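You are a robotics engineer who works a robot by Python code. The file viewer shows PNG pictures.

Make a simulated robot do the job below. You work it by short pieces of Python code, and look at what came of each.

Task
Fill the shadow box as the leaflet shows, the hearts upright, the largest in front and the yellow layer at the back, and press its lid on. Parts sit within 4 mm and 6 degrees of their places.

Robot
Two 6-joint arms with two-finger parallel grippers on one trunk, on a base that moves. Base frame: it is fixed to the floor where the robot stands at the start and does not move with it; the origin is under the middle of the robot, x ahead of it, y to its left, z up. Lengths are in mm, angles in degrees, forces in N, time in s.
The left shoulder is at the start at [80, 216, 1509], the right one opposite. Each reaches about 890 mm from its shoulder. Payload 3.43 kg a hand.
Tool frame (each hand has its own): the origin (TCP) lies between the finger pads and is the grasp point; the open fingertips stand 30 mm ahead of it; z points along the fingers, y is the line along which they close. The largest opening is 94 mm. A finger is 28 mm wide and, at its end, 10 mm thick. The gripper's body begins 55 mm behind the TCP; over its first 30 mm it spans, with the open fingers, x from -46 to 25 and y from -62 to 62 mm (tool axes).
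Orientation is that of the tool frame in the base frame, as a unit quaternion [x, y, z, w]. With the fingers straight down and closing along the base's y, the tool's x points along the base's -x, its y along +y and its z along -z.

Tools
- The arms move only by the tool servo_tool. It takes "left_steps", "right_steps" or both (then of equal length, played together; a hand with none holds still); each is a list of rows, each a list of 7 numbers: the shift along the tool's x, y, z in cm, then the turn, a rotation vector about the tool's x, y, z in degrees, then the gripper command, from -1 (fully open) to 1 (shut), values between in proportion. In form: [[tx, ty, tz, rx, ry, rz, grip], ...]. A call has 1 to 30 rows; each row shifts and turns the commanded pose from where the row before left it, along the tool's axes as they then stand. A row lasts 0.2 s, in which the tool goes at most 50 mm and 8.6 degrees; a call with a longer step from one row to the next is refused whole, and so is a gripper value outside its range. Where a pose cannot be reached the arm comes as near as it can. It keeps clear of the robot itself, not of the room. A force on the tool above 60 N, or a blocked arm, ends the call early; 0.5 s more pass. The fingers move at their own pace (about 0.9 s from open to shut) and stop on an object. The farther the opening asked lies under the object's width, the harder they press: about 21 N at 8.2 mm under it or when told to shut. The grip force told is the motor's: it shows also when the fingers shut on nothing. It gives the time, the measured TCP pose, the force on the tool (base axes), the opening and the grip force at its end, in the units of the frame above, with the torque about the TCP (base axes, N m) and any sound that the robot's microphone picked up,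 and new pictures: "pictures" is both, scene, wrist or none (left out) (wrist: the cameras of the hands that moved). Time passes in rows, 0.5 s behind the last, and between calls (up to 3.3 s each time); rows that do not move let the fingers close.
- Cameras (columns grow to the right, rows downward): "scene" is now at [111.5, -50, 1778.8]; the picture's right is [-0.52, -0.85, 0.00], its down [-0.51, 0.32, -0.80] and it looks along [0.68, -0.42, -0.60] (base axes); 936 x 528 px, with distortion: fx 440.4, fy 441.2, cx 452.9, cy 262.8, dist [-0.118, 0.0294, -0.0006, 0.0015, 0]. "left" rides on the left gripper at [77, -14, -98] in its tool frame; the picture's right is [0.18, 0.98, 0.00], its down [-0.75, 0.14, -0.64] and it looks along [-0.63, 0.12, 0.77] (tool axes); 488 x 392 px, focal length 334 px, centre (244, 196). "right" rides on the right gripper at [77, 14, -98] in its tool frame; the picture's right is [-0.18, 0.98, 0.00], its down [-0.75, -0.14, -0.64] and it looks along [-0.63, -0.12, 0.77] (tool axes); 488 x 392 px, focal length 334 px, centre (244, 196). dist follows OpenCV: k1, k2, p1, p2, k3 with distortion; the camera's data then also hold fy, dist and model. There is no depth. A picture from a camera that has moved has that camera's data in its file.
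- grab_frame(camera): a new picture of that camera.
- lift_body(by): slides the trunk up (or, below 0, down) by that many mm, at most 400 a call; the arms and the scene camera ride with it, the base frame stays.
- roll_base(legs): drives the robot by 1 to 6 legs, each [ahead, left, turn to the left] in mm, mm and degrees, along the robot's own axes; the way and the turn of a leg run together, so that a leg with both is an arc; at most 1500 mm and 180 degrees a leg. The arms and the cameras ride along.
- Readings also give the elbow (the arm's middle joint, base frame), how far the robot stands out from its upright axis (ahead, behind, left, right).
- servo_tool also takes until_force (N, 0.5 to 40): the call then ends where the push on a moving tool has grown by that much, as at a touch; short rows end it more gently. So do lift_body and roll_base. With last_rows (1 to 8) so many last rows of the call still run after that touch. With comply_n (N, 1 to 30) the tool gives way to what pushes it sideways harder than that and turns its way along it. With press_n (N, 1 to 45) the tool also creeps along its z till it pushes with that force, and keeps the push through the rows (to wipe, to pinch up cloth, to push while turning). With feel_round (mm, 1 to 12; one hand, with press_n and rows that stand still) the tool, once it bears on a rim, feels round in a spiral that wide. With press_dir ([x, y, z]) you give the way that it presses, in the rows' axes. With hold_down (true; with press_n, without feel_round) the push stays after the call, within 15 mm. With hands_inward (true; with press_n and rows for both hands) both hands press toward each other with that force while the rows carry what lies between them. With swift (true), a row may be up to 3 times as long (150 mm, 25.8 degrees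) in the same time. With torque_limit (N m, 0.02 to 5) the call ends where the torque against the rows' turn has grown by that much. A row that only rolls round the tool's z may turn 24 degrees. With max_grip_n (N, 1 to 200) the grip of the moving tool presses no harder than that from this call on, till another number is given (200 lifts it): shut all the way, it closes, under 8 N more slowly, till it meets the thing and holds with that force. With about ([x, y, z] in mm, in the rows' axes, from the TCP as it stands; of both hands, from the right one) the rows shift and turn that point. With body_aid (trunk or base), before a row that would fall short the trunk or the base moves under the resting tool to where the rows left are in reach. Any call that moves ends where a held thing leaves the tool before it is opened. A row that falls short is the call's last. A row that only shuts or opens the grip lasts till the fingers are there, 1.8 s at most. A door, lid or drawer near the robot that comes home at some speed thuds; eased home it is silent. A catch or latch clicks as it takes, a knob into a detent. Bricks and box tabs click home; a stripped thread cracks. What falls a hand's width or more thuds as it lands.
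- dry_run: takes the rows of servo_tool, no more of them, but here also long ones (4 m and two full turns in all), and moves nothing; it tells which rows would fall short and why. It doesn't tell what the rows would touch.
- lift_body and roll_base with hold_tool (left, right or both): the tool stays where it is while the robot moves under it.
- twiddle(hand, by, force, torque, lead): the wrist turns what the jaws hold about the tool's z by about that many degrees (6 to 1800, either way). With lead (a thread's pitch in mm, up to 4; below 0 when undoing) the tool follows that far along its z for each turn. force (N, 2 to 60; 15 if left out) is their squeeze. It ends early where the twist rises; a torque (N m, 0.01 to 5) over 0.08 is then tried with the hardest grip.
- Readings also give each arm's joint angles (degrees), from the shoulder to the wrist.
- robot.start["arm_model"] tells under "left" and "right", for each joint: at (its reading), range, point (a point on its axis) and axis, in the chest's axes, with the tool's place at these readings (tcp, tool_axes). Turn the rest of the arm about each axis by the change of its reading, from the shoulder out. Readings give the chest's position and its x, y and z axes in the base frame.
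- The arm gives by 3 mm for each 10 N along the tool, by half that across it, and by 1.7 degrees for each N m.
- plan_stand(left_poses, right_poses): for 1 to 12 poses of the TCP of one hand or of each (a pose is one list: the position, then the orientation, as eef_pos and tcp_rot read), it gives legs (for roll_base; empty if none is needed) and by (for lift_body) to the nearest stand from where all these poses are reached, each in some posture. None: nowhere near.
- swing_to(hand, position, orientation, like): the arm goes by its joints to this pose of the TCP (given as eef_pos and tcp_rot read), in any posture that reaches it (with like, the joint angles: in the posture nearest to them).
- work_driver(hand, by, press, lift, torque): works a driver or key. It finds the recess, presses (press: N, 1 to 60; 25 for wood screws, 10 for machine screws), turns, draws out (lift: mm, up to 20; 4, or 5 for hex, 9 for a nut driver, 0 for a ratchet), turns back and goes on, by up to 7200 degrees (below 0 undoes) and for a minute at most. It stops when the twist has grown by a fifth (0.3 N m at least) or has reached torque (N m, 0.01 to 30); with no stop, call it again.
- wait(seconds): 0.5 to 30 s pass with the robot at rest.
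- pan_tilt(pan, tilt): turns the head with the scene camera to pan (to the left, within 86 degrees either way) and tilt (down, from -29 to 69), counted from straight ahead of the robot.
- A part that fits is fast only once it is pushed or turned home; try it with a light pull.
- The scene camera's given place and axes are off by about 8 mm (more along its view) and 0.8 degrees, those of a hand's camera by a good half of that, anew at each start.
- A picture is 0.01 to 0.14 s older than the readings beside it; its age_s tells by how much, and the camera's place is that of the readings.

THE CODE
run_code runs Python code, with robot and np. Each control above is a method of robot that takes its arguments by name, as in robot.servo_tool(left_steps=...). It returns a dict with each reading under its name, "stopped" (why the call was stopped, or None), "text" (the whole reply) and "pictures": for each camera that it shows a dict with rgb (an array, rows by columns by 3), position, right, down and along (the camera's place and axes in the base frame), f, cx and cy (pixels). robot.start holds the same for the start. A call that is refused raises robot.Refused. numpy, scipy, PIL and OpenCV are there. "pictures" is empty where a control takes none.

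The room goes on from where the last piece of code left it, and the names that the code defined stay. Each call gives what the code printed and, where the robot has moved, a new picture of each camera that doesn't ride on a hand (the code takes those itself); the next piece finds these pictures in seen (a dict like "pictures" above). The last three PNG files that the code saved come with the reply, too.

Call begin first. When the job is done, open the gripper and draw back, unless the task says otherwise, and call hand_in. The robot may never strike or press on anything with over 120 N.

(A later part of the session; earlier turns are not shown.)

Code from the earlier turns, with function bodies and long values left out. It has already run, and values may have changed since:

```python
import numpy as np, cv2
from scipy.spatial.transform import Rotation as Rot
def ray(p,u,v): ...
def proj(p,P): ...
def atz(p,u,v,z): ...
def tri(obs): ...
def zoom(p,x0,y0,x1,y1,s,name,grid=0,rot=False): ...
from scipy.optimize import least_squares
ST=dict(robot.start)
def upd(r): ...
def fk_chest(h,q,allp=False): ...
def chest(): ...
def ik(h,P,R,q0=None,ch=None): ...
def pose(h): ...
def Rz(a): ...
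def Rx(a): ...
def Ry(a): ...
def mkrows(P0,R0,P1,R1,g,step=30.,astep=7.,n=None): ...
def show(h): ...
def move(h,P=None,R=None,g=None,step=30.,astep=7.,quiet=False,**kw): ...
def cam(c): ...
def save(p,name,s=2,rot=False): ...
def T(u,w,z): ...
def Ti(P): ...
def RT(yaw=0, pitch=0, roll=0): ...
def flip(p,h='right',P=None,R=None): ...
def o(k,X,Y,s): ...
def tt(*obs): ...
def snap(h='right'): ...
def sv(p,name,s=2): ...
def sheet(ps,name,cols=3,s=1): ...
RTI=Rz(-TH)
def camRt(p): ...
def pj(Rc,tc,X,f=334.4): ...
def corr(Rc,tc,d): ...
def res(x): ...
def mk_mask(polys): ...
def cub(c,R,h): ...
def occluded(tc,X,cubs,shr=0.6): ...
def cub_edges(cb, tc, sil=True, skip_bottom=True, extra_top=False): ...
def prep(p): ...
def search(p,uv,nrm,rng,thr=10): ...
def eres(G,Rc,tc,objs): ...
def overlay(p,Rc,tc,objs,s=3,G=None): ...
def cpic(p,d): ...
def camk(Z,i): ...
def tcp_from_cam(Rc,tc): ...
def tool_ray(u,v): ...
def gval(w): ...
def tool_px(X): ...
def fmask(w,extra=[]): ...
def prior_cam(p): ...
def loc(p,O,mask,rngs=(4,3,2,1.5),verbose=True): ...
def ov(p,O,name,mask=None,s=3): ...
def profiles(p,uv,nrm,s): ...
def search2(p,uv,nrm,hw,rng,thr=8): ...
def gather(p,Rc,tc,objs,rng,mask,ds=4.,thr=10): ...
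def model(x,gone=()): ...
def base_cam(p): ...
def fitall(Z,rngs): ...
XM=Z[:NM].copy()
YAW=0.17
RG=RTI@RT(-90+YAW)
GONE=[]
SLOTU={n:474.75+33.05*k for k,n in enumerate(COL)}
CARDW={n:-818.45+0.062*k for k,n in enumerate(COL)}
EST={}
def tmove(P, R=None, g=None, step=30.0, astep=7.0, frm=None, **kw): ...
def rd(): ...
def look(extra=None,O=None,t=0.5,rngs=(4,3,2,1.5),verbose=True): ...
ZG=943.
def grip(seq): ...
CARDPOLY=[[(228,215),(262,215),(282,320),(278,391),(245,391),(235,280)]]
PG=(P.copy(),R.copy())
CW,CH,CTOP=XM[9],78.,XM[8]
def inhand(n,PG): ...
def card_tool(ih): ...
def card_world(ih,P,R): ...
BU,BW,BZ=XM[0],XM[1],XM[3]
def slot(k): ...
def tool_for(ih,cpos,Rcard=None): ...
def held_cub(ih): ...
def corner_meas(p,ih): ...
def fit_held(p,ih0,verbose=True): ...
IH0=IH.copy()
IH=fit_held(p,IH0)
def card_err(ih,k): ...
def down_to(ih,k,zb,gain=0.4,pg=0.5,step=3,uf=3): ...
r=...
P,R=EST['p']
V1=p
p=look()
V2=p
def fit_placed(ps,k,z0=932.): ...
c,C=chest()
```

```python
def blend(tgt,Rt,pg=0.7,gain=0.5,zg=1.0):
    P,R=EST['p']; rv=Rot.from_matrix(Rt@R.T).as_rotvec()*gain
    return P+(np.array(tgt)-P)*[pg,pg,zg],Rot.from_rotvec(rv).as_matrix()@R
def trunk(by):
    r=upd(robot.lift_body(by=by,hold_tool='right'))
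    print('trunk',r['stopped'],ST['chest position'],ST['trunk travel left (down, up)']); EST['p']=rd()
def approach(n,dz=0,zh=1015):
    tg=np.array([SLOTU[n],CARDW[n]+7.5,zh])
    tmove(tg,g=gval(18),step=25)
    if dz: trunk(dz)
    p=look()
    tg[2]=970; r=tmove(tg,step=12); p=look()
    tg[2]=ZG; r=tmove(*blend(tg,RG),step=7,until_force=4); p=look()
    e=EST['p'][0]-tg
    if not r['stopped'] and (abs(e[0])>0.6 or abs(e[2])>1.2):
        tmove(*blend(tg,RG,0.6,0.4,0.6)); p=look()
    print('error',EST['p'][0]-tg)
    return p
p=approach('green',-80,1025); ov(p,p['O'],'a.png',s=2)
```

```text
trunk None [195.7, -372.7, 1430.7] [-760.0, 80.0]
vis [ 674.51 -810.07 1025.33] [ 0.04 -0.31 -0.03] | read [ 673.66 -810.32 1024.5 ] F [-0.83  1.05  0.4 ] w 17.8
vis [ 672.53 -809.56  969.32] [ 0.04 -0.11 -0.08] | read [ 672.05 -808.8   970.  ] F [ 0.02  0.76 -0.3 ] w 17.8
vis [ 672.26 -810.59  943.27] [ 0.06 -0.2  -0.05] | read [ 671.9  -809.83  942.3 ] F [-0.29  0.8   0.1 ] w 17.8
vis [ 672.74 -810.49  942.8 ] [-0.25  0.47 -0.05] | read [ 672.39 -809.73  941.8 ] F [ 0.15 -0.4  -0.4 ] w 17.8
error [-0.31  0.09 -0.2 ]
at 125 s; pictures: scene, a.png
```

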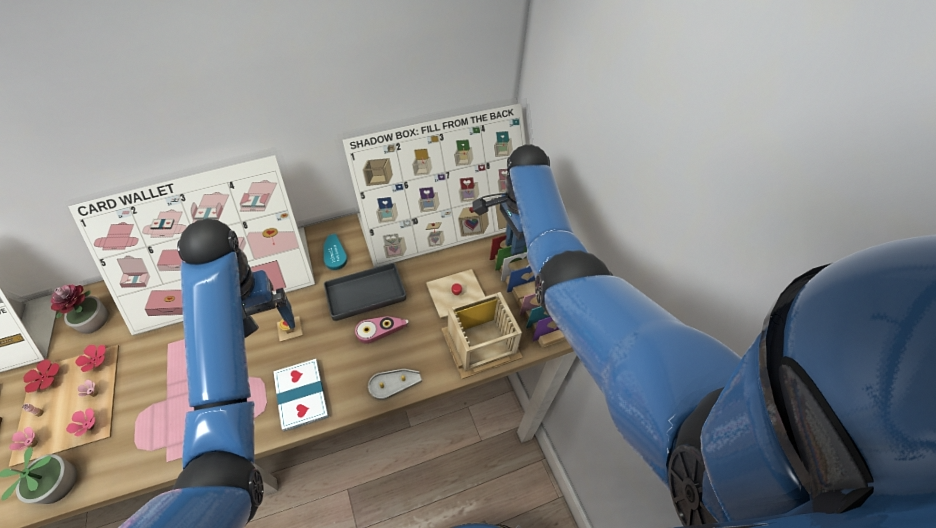

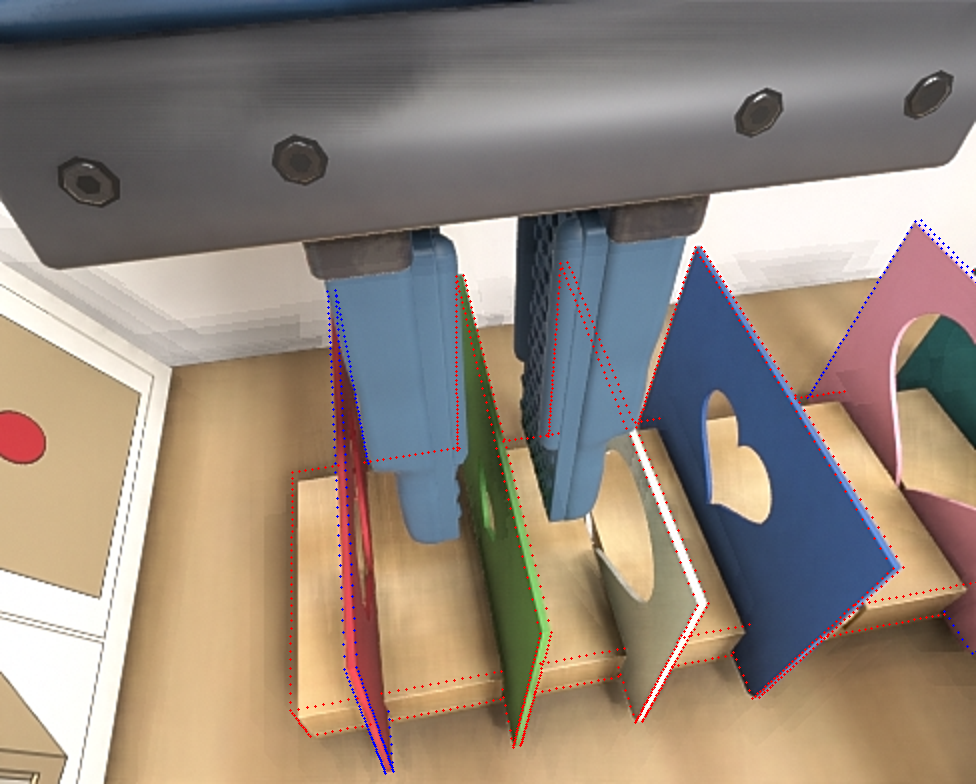

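```python
def take(n,dz=0,zc=1043):
    global IH,IH0,PG
    grip([gval(12),gval(8),gval(4),1,1,1])
    GONE.append(n)
    p=look(CARDPOLY); P,R=EST['p']; PG=(P.copy(),R.copy()); IH0=inhand(n,PG); IH0[1]=-0.25
    r=tmove(P+[0,0,28],R,step=5,until_force=5)
    if r['stopped']: return look(CARDPOLY)
    tmove([P[0],P[1],zc],R,step=18)
    if dz: trunk(dz)
    p=look(CARDPOLY); IH=fit_held(p,IH0)
    return p
def over(k,zb=10):
    global IH
    Pt,Rt=tool_for(IH,slot(k)+[0,0,BZ+CH/2+zb]); tmove(Pt,Rt,step=20)
    p=look(CARDPOLY); IH=fit_held(p,IH0); card_err(IH,k)
    r,p,e=down_to(IH,k,2.5,gain=0.5,pg=0.7)
    for i in range(4):
        if abs(e[1])<0.45 and abs(e[0])<1.0: break
        r,p,e=down_to(IH,k,2.5,gain=0.3,pg=0.6)
    O=dict(p['O']); O['held']=(card_world(IH,*p['tcp']),'card'); ov(p,O,'a.png',s=2); zoom(p,215,335,305,392,10,'b.png',10)
    return p
p=take('green',80)
print(ST['right_gripper_width'])
p=over(1)
```

```text
grip w 0.9 gf 20.5 F [ 0.82 -0.38  0.9 ] []
vis [ 673.02 -810.41  942.9 ] [-0.27  0.36 -0.03] | read [ 672.75 -809.68  942.  ] F [ 0.05 -0.36  0.8 ] w 0.9
trunk None [196.6, -372.9, 1506.7] [-840.0, 0.0]
vis [ 672.87 -811.92 1042.94] [-0.23  0.54 -0.04] | read [ 673.2  -811.54 1042.7 ] F [-0.18  0.08 -0.2 ] w 0.9
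held [-7.43 -0.43 55.78 -0.18  0.25  0.04] change [-0.02 -0.18 -0.01 -0.18 -0.01  0.04] corner off -0.07 px, strength 51
0.9
vis [ 534.97 -661.93 1039.62] [-0.02  0.01  0.34] | read [ 535.48 -661.81 1039.  ] F [-1.03 -0.07  0.9 ] w 0.9
held [-7.27 -0.34 55.81 -0.05  0.27 -0.07] change [ 0.15 -0.09  0.03 -0.05  0.01 -0.07] corner off 0.33 px, strength 27
  bottom mid rel. groove [-2.21 -0.7   8.8 ] rot [ 0.26 -0.03  0.41]
  bottom mid rel. groove [-0.01 -0.23  3.01] rot [0.3  0.01 0.4 ]
     F [0.36 0.05 0.7 ] M [ 0.    0.01 -0.02] tips over rim 67.8
at 138 s; pictures: scene, a.png, b.png
```

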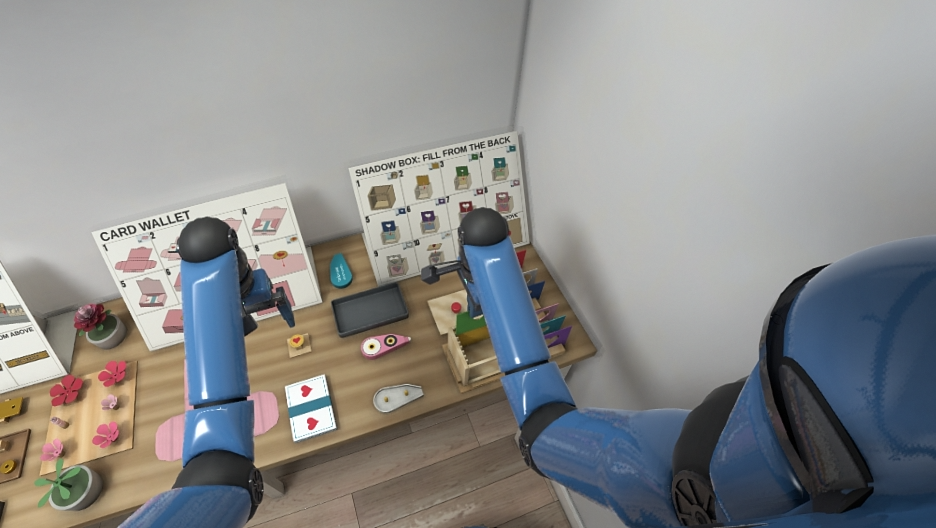

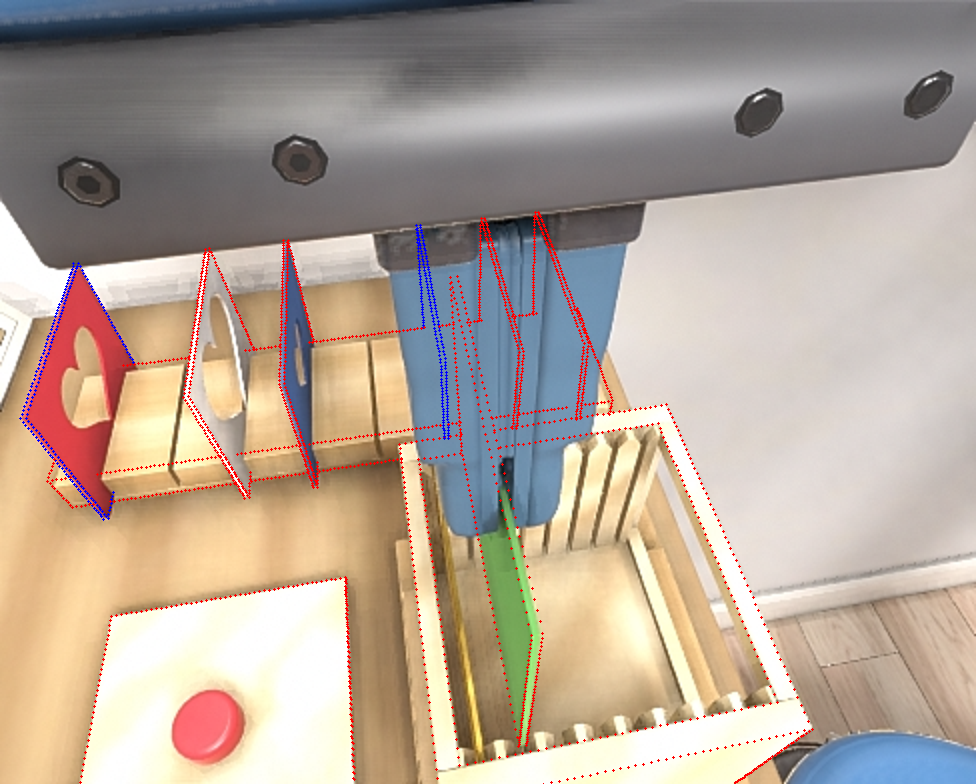

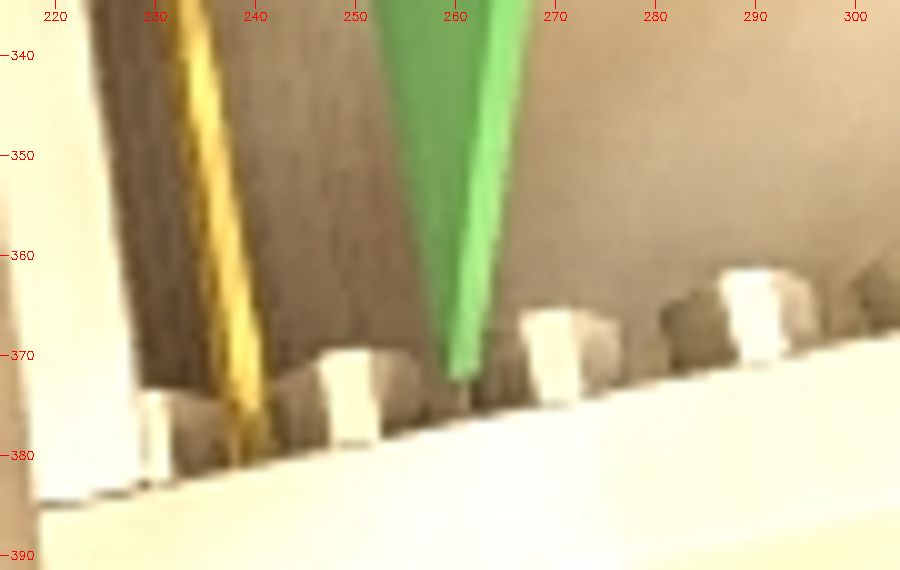

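```python
def insert(k,tips=1.5):
    zend=tips-(IH[2]+CH/2-30)
    for zb,st in((-5,2.5),(-22,3.5),(-45,4),(zend,4)):
        r,p,e=down_to(IH,k,zb,gain=0.3,pg=0.4,step=st)
        if r['stopped']:
            sv(p,'a.png',2); zoom(p,215,335,305,392,10,'b.png',10); return False
    grip([gval(4),gval(6),gval(8),gval(10),gval(10),gval(10)])
    p=look(CARDPOLY,verbose=False); P,R=EST['p']; tmove(P+[0,0,40],R,step=12)
    return True
def check(k):
    tmove([495,-668,1008],RTI@RT(-25),g=-1); a=look(verbose=False)
    tmove([520,-630,1005],RG); b=look(verbose=False)
    for j in range(max(0,k-1),k+1): print('groove',j,fit_placed([a,b],j))
    im=np.hstack([a['rgb'][110:390,110:390],b['rgb'][110:390,130:410]]); sv(im,'a.png',3)
    return a,b
if insert(1): check(1)
```

```text
bottom mid rel. groove [ 0.35  0.93 -5.11] rot [ 0.3   0.07 -0.09]
     F [-0.09  0.04  0.2 ] M [-0.02 -0.    0.02] tips over rim 59.7
  bottom mid rel. groove [  0.2   -0.04 -21.51] rot [ 0.33 -0.   -0.01]
     F [0.4  0.15 0.4 ] M [ 0.01 -0.04 -0.01] tips over rim 43.3
  bottom mid rel. groove [ -0.36   0.32 -44.85] rot [-0.11  0.2  -0.02]
     F [ 0.58  0.06 -0.8 ] M [-0.03 -0.04 -0.03] tips over rim 19.9
  bottom mid rel. groove [  0.28  -0.34 -62.87] rot [-0.14  0.19 -0.01]
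     F [-0.43 -0.68 -0.9 ] M [-0.    0.02 -0.02] tips over rim 1.9
grip w 8.9 gf 0.1 F [-0.44 -0.24  0.7 ] []
groove 0 [ -0.42  -0.   932.35  -0.07   0.  ]
groove 1 [ -0.22   0.   932.51  -0.11   0.  ]
at 155 s; pictures: scene, a.png
```

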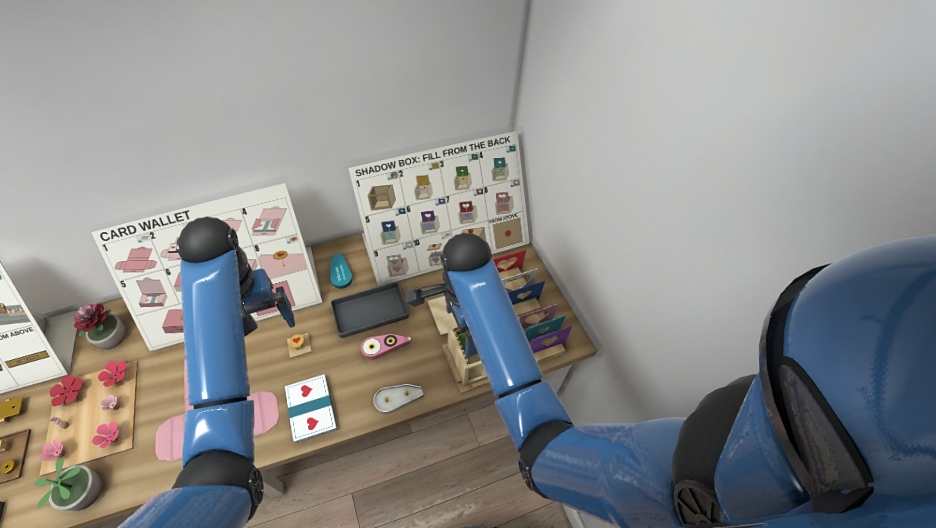

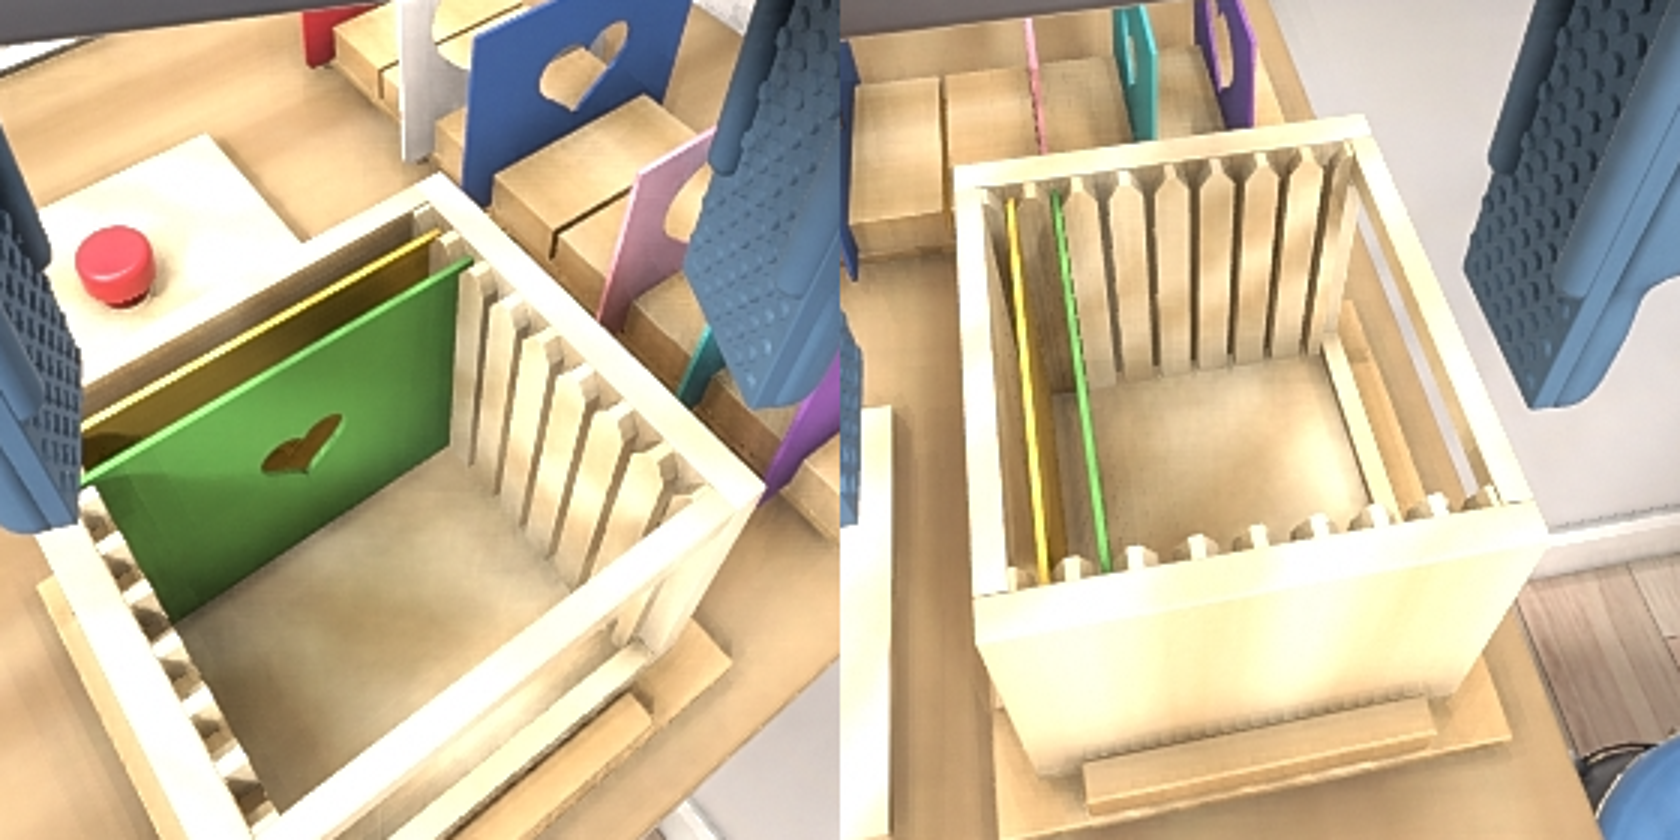

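```python
p=approach('teal',0,1005); ov(p,p['O'],'a.png',s=2)
```

```text
vis [ 508.47 -810.58 1003.91] [-0.03  0.11 -0.4 ] | read [ 508.41 -810.94 1003.3 ] F [-0.59  0.39  0.3 ] w 18.8
vis [ 507.05 -811.45  969.92] [0.01 0.17 0.07] | read [ 507.32 -811.87  970.1 ] F [ 0.19 -0.31  0.2 ] w 18.8
vis [ 506.97 -811.16  944.06] [-0.11 -0.21  0.08] | read [ 506.42 -810.01  944.7 ] F [-0.94 -0.12  1.3 ] w 18.8
vis [ 507.89 -810.29  943.12] [-0.16 -0.19  0.09] | read [ 507.77 -810.43  942.5 ] F [-0.09  0.04  0.7 ] w 18.8
error [0.09 0.6  0.12]
at 162 s; pictures: scene, a.png
```

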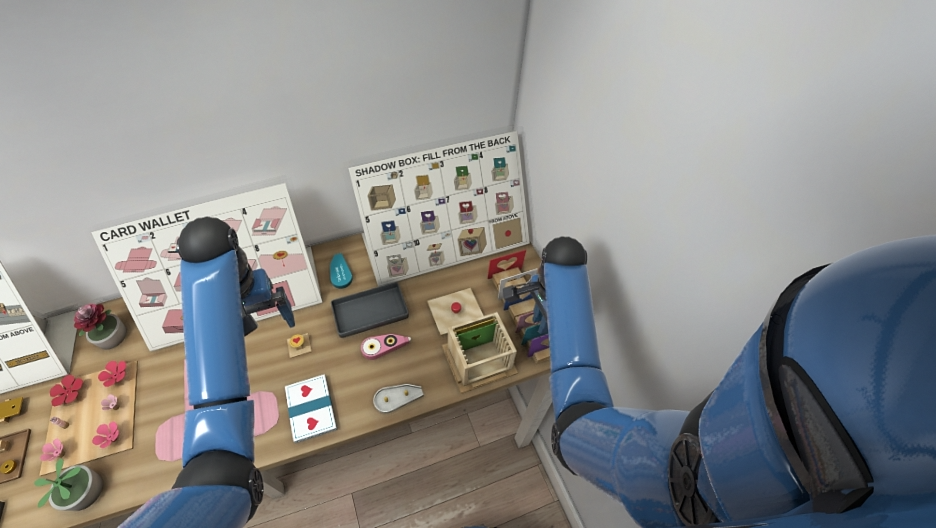

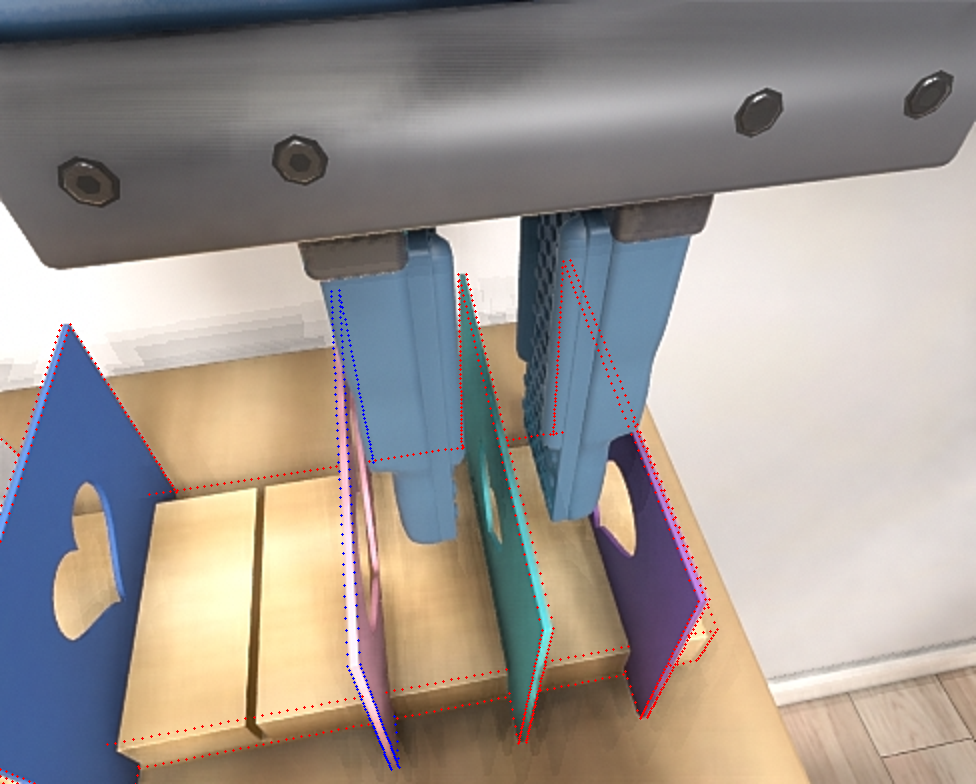

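```python
p=take('teal'); p=over(2)
```

```text
grip w 1.0 gf 20.8 F [0.11 0.72 0.7 ] []
vis [ 507.65 -810.09  943.42] [-0.17 -0.17  0.07] | read [ 507.54 -810.21  942.8 ] F [ 0.68 -0.43  1.2 ] w 1.0
vis [ 508.1  -810.26 1043.1 ] [-0.22 -0.17  0.07] | read [ 507.98 -809.75 1042.9 ] F [ 0.28 -0.57  0.1 ] w 1.0
held [-8.1  -0.35 56.3   0.    0.16 -0.14] change [ 0.03 -0.1   0.01  0.   -0.01 -0.14] corner off -0.11 px, strength 30
vis [ 524.9  -660.61 1042.5 ] [0.32 0.04 0.18] | read [ 526.87 -659.67 1041.7 ] F [-0.18  0.08 -0.2 ] w 1.0
held [-7.98 -0.37 56.32 -0.04  0.19 -0.05] change [ 0.15 -0.12  0.03 -0.04  0.02 -0.05] corner off 0.40 px, strength 61
  bottom mid rel. groove [-1.38  0.43 11.13] rot [0.51 0.   0.24]
  bottom mid rel. groove [ 0.02 -0.6   3.15] rot [ 0.12 -0.22 -0.15]
     F [0.38 0.82 0.3 ] M [ 0.01 -0.02  0.01] tips over rim 68.5
  bottom mid rel. groove [-0.12 -0.31  2.33] rot [ 0.12 -0.19 -0.14]
     F [-0.3  -0.63 -0.6 ] M [ 0.03  0.05 -0.02] tips over rim 67.6
at 172 s; pictures: scene, a.png, b.png
```

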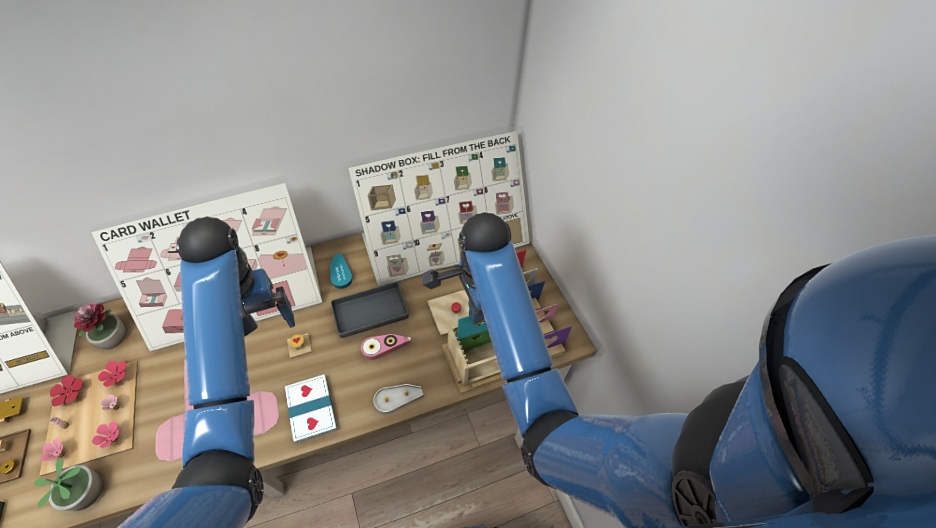

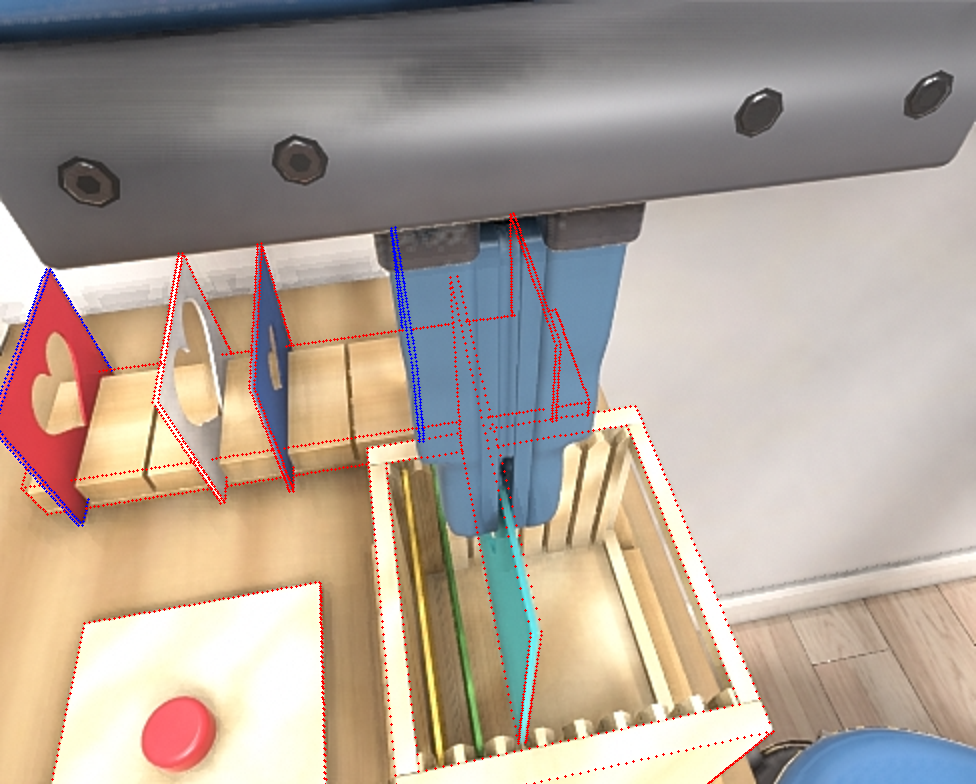

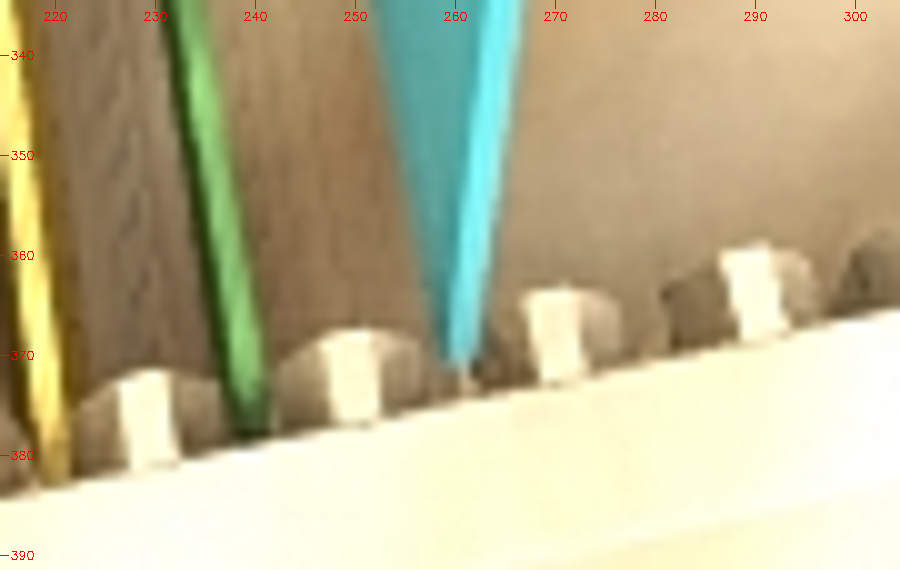

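```python
def insert(k,tips=1.0):
    zend=tips-(IH[2]+CH/2-30)
    for zb,st,pg,gn in((-5,2.5,0.0,0.0),(-22,3.5,.4,.3),(-45,4,.4,.3),(zend,4,.4,.3)):
        r,p,e=down_to(IH,k,zb,gain=gn,pg=pg,step=st)
        if r['stopped']:
            sv(p,'a.png',2); zoom(p,215,335,305,392,10,'b.png',10); return False
    grip([gval(4),gval(6),gval(8),gval(10),gval(10),gval(10)])
    p=look(CARDPOLY,verbose=False); P,R=EST['p']; tmove(P+[0,0,40],R,step=12)
    return True
def check(k):
    tmove([485,-668,1010],RTI@RT(-15),g=-1); a=look(verbose=False)
    tmove([515,-630,1005],RG); b=look(verbose=False)
    for j in range(max(0,k-1),k+1): print('groove',j,fit_placed([a,b],j))
    im=np.hstack([a['rgb'][110:390,110:390],b['rgb'][110:390,120:400]]); sv(im,'a.png',2)
    return a,b
if insert(2): check(2)
```

```text
bottom mid rel. groove [-0.02  0.02 -5.08] rot [ 0.07 -0.25 -0.11]
     F [-0.31 -0.19  0.  ] M [-0.01 -0.    0.01] tips over rim 60.2
  bottom mid rel. groove [  0.6   -0.26 -22.09] rot [ 0.07 -0.15 -0.06]
     F [-1.39  0.1  -0.5 ] M [-0.04  0.03  0.03] tips over rim 43.2
  bottom mid rel. groove [ -0.26   0.66 -44.89] rot [ 0.11 -0.2  -0.13]
     F [0.36 0.05 0.6 ] M [-0.03 -0.01 -0.02] tips over rim 20.4
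  bottom mid rel. groove [ -0.5   -0.17 -65.16] rot [ 0.15 -0.19 -0.11]
     F [1.03 0.07 0.2 ] M [-0.02  0.02  0.02] tips over rim 0.2
grip w 10.2 gf 0.0 F [-0.04 -0.31  0.  ] []
groove 1 [ -0.14   0.   932.23  -0.03  -0.  ]
groove 2 [ -0.09  -0.   932.37  -0.05  -0.  ]
at 189 s; pictures: scene, a.png
```

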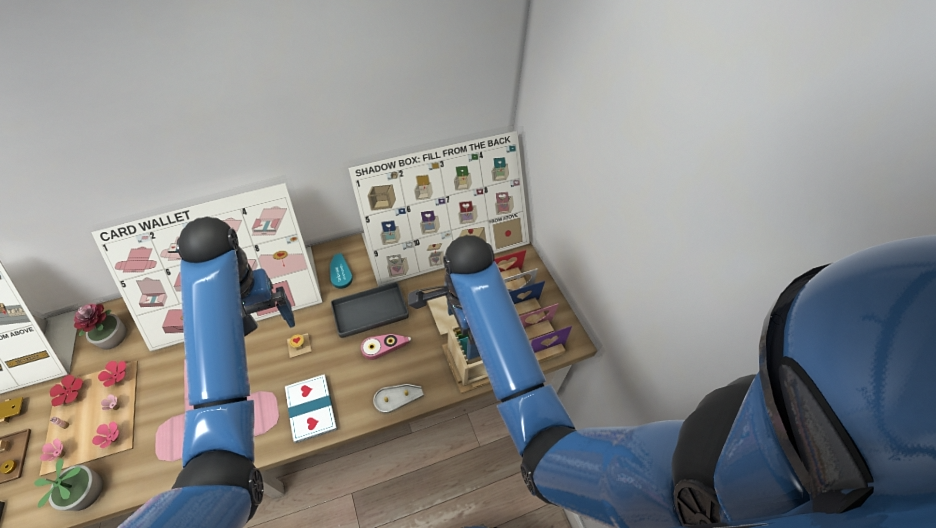

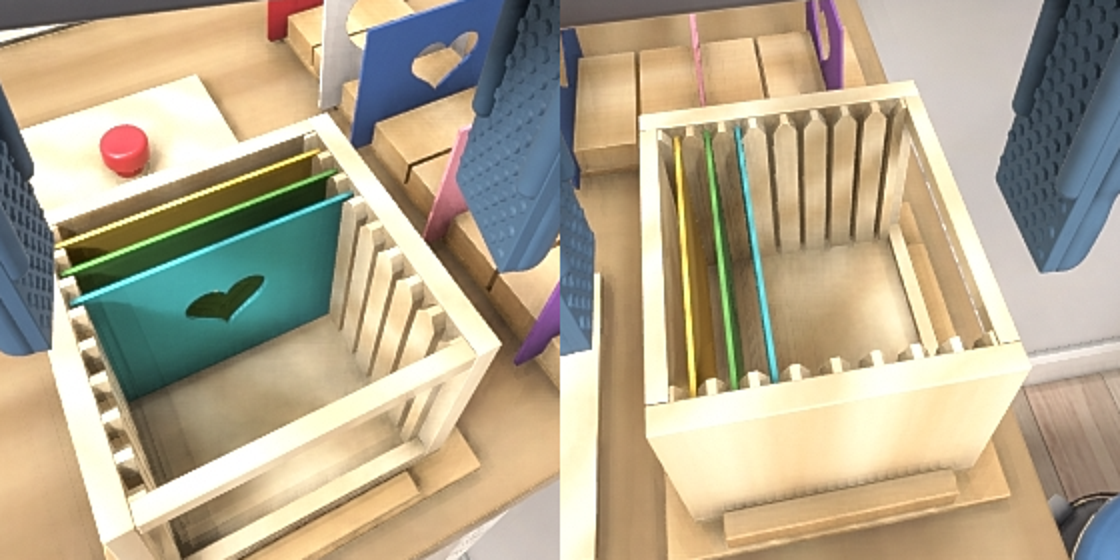

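```python
def fetch(n,k,dz=0,zh=1005,zc=1043):
    p=approach(n,dz,zh); ov(p,p['O'],'c.png',s=2)
    e=EST['p'][0]-[SLOTU[n],CARDW[n]+7.5,ZG]
    if abs(e[0])>1.0 or abs(e[1])>2 or abs(e[2])>1.5: print('NOT aligned'); return p
    p=take(n,-dz,zc)
    if EST['p'][0][2]<1035 or np.abs(IH-IH0)[[0,2]].max()>0.8: print('check the hold'); sv(p,'a.png',2); return p
    return over(k)
p=fetch('blue',3)
```

```text
vis [ 606.68 -811.94 1004.42] [ 0.05  0.47 -0.36] | read [ 606.75 -812.55 1004.7 ] F [0.8  0.29 0.  ] w 18.3
vis [ 607.14 -809.9   970.97] [-0.18 -0.01  0.13] | read [ 607.3  -809.94  969.8 ] F [0.4  0.15 1.  ] w 18.3
vis [ 607.01 -809.77  942.29] [-0.25  0.02  0.13] | read [ 606.67 -809.65  942.1 ] F [ 0.33 -0.48  1.  ] w 18.3
error [ 0.06  0.93 -0.71]
grip w 1.4 gf 20.9 F [ 0.15 -0.62  2.2 ] []
vis [ 606.98 -809.68  942.95] [ 0.29 -0.07  0.12] | read [ 606.71 -809.56  942.8 ] F [-0.18  0.08  0.6 ] w 1.4
vis [ 606.83 -809.64 1042.5 ] [ 0.32 -0.08  0.16] | read [ 606.23 -809.88 1041.6 ] F [ 0.38 -0.84  0.  ] w 1.4
held [-8.89 -0.44 55.73 -0.19 -0.31  0.21] change [-0.09 -0.19 -0.02 -0.19 -0.02  0.21] corner off -0.13 px, strength 104
vis [ 515.46 -659.51 1039.81] [ 0.31 -0.16  0.25] | read [ 515.   -658.88 1040.1 ] F [-0.44 -0.24 -0.5 ] w 1.4
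held [-8.73 -0.37 55.77 -0.01 -0.29 -0.17] change [ 0.08 -0.12  0.01 -0.01  0.   -0.17] corner off 0.09 px, strength 29
  bottom mid rel. groove [0.51 0.47 8.98] rot [ 0.03 -0.17  0.42]
  bottom mid rel. groove [ 0.53 -0.83  2.96] rot [-0.29 -0.03  0.05]
     F [-0.89 -0.02 -0.1 ] M [ 0.03  0.02 -0.02] tips over rim 67.7
  bottom mid rel. groove [-0.1  -0.47  2.53] rot [-0.34 -0.02  0.06]
     F [0.62 0.15 0.5 ] M [ 0.01 -0.    0.  ] tips over rim 67.3
  bottom mid rel. groove [-0.31 -0.4   2.  ] rot [-0.33 -0.03  0.06]
     F [-0.53 -0.19  0.5 ] M [-0.   -0.01 -0.03] tips over rim 66.8
at 209 s; pictures: scene, c.png, a.png, b.png
```

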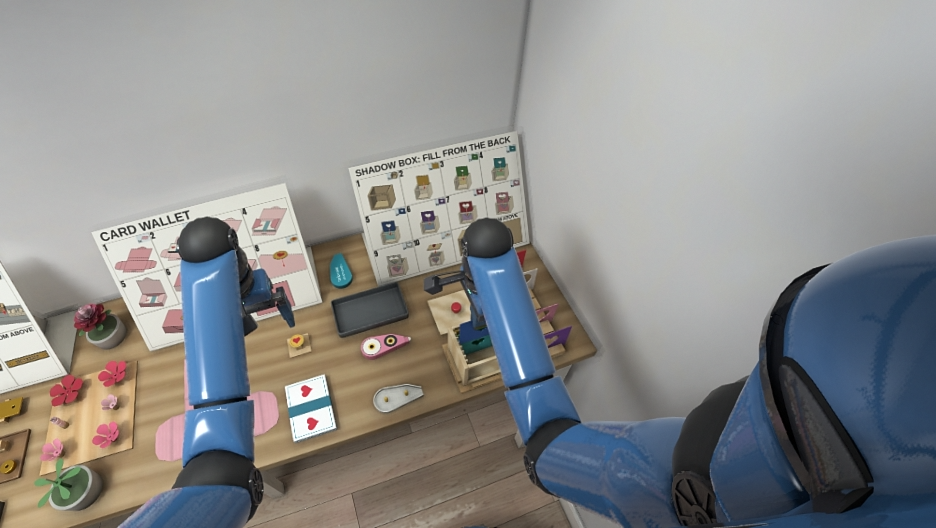

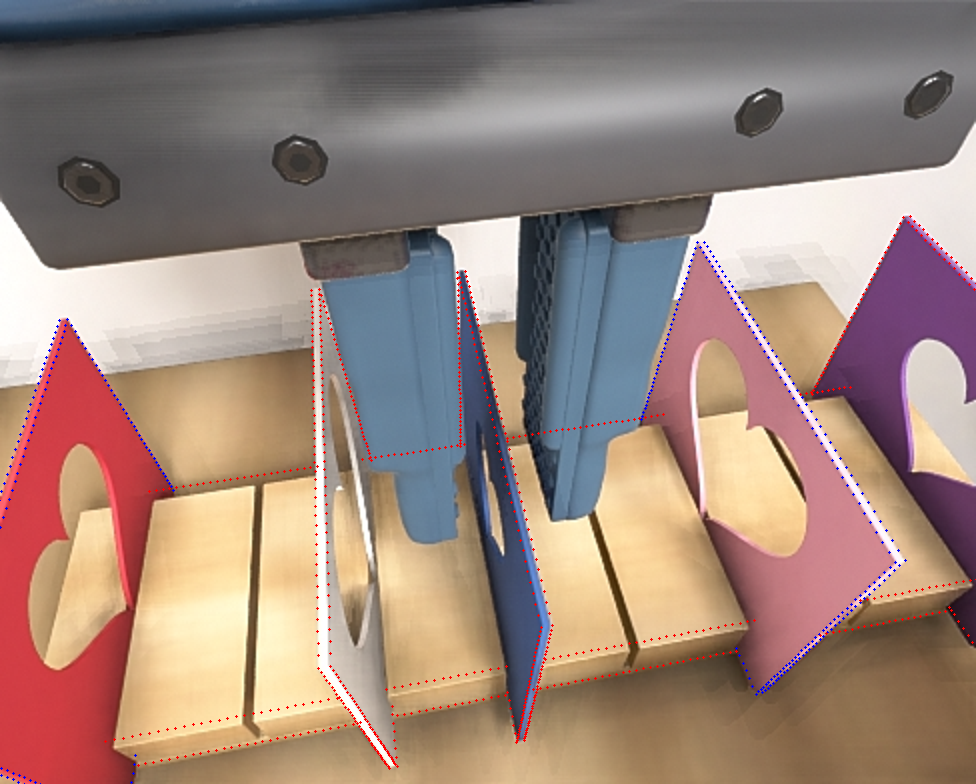

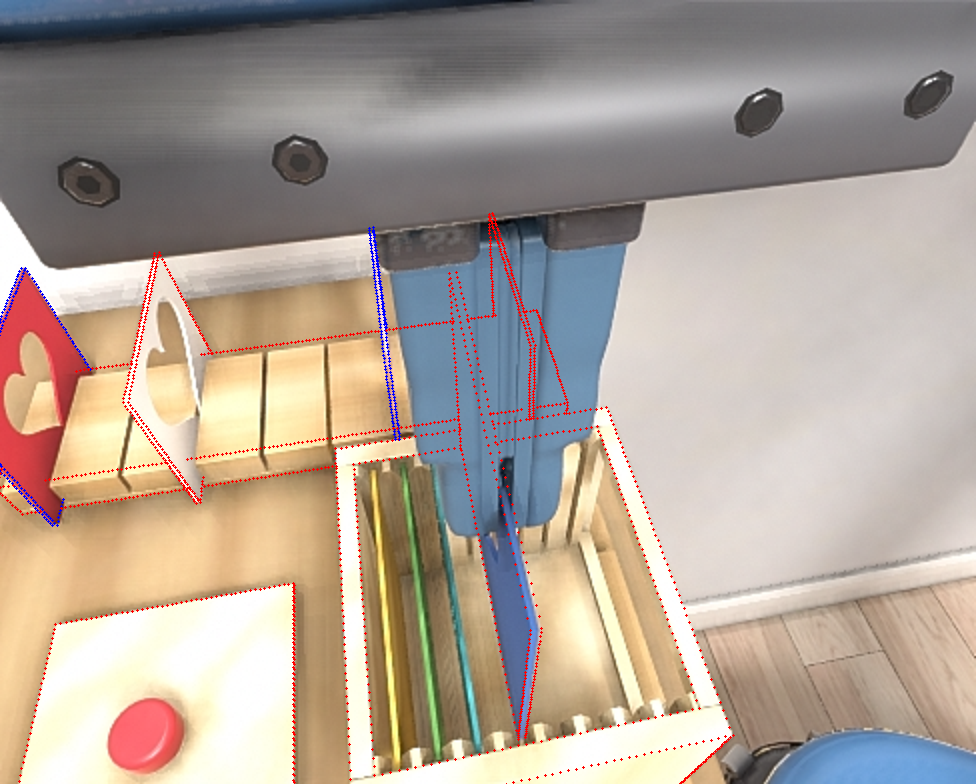

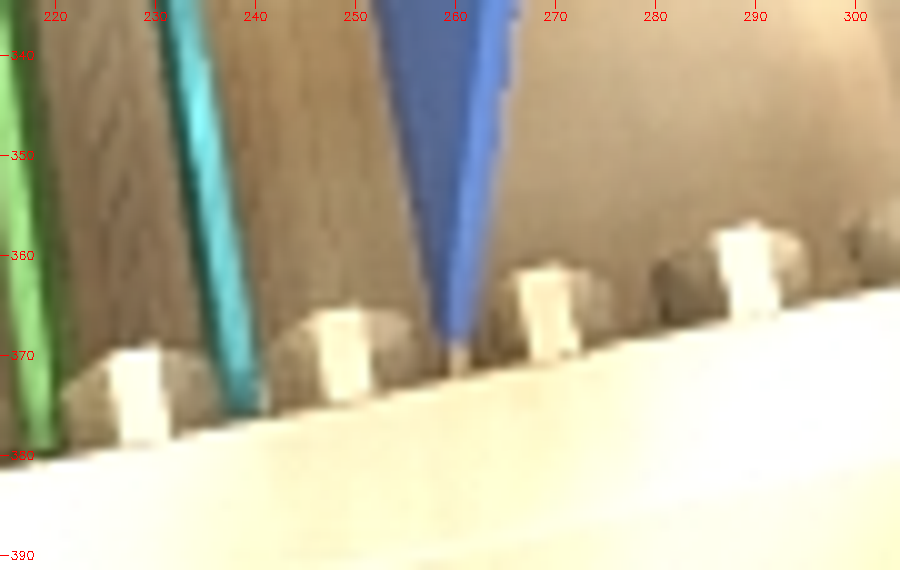

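```python
if insert(3): check(3)
```

```text
bottom mid rel. groove [-0.42 -0.12 -4.32] rot [-0.32 -0.01  0.06]
     F [-0.16 -0.81  0.2 ] M [-0.01  0.02  0.02] tips over rim 60.4
  bottom mid rel. groove [  0.18   0.56 -21.65] rot [ 0.16 -0.1   0.05]
     F [-0.09  0.04 -0.2 ] M [-0.01 -0.05  0.01] tips over rim 43.2
  bottom mid rel. groove [ -0.01   0.08 -46.3 ] rot [ 0.19 -0.02  0.02]
     F [-0.08 -0.18  0.1 ] M [-0.01  0.03  0.03] tips over rim 18.5
  bottom mid rel. groove [ -0.56   0.64 -62.77] rot [0.16 0.01 0.01]
     F [-0.03 -0.54  0.2 ] M [-0.05 -0.01  0.01] tips over rim 2.1
grip w 8.7 gf 0.0 F [-0.91  0.65 -0.8 ] []
groove 2 [ -0.04  -0.   932.31  -0.08   0.  ]
groove 3 [ -0.39   0.   932.35  -0.08   0.  ]
at 226 s; pictures: scene, a.png
```

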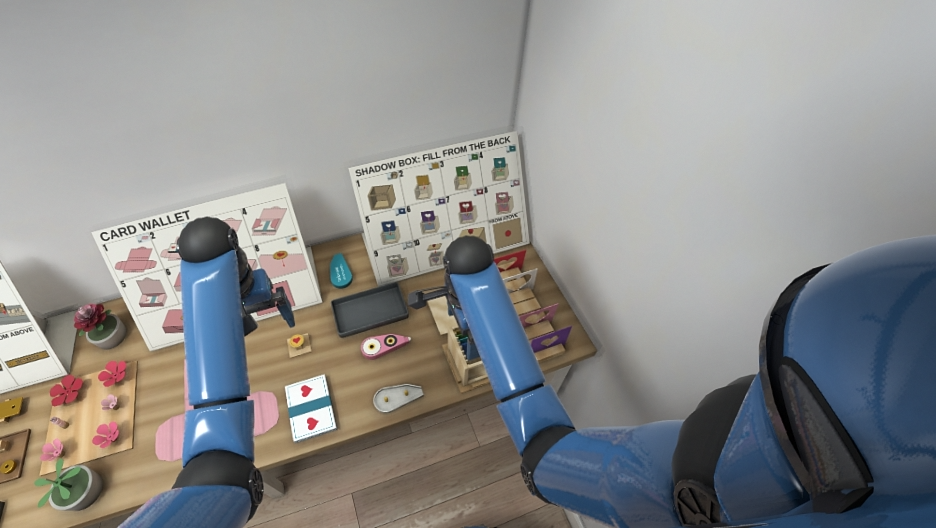

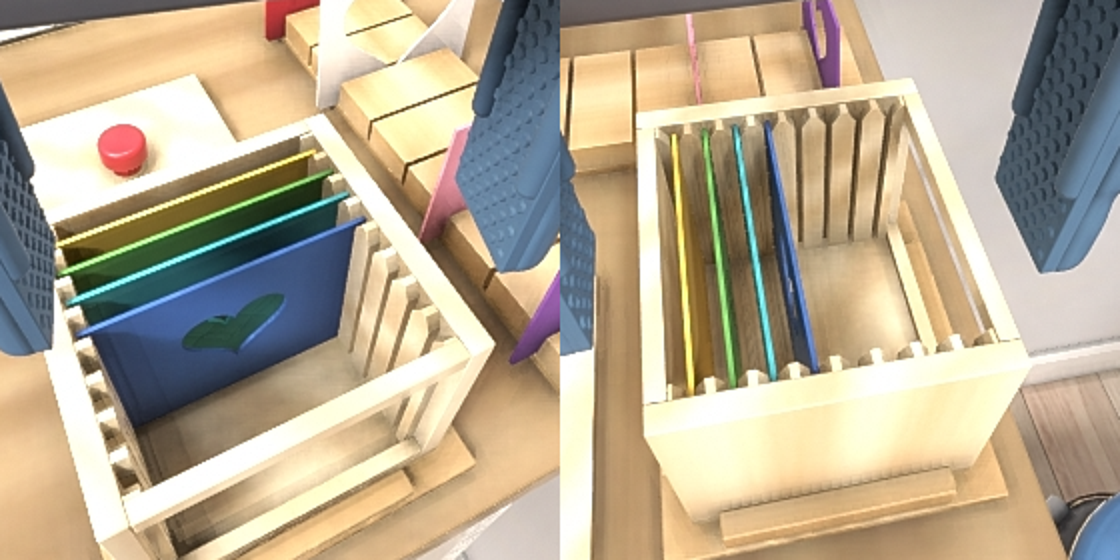

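```python
def take(n,dz=0,zc=1043):
    global IH,IH0,PG
    grip([gval(12),gval(8),gval(4),1,1,1])
    GONE.append(n)
    O=model(XM,GONE); O['g']=(cub([SLOTU[n],CARDW[n],CTOP-CH/2],Rz(YAW),[1,CW/2,CH/2]),'card')
    p=look(O=O); P,R=EST['p']; PG=(P.copy(),R.copy()); IH0=inhand(n,PG); IH0[1]=-0.35
    r=tmove(P+[0,0,28],R,step=5,until_force=5)
    if r['stopped']: return look(CARDPOLY)
    tmove([P[0],P[1],zc],R,step=18)
    if dz: trunk(dz)
    p=look(CARDPOLY); IH=fit_held(p,IH0)
    return p
p=fetch('purple',4,zc=1042)
```

```text
vis [ 475.11 -809.43 1003.18] [ 0.09  0.12 -0.1 ] | read [ 474.81 -808.95 1003.7 ] F [ 0.19 -0.31  0.  ] w 18.2
vis [ 475.23 -811.45  971.04] [-0.03 -0.35 -0.02] | read [ 474.   -812.33  970.1 ] F [0.27 0.1  0.8 ] w 18.2
vis [ 475.39 -811.17  944.13] [ 0.01 -0.32 -0.05] | read [ 474.64 -811.2   944.7 ] F [-0.01  0.45 -1.1 ] w 18.2
vis [ 474.44 -811.91  943.45] [ 0.02 -0.27 -0.04] | read [ 473.84 -811.26  943.  ] F [-0.31  0.04  0.1 ] w 18.2
error [-0.31 -0.96  0.45]
grip w 1.0 gf 21.5 F [-1.15 -0.34  1.4 ] []
vis [ 474.91 -811.28  943.23] [-0.43  0.04 -0.08] | read [ 474.06 -811.26  943.1 ] F [ 0.4  -0.08 -0.5 ] w 1.0
vis [ 475.11 -810.88 1041.77] [-0.42 -0.07 -0.04] | read [ 475.11 -810.2  1042.  ] F [0.47 0.77 0.2 ] w 1.0
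held [-6.82 -0.47 56.11 -0.24  0.4   0.15] change [-0.07 -0.12 -0.01 -0.24 -0.03  0.15] corner off -0.19 px, strength 77
vis [ 503.07 -660.71 1042.76] [-0.19  0.25  0.37] | read [ 503.15 -660.86 1042.3 ] F [-0.18  0.08  0.6 ] w 1.0
held [-6.62 -0.39 56.15 -0.06  0.44 -0.04] change [ 0.12 -0.04  0.02 -0.06  0.01 -0.04] corner off 0.36 px, strength 50
  bottom mid rel. groove [-1.55  1.09 11.63] rot [0.26 0.19 0.4 ]
  bottom mid rel. groove [ 0.18 -0.38  1.52] rot [0.24 0.13 0.41]
     F [-0.73  0.34  0.1 ] M [ 0.03 -0.03 -0.01] tips over rim 66.6
at 245 s; pictures: scene, c.png, a.png, b.png
```

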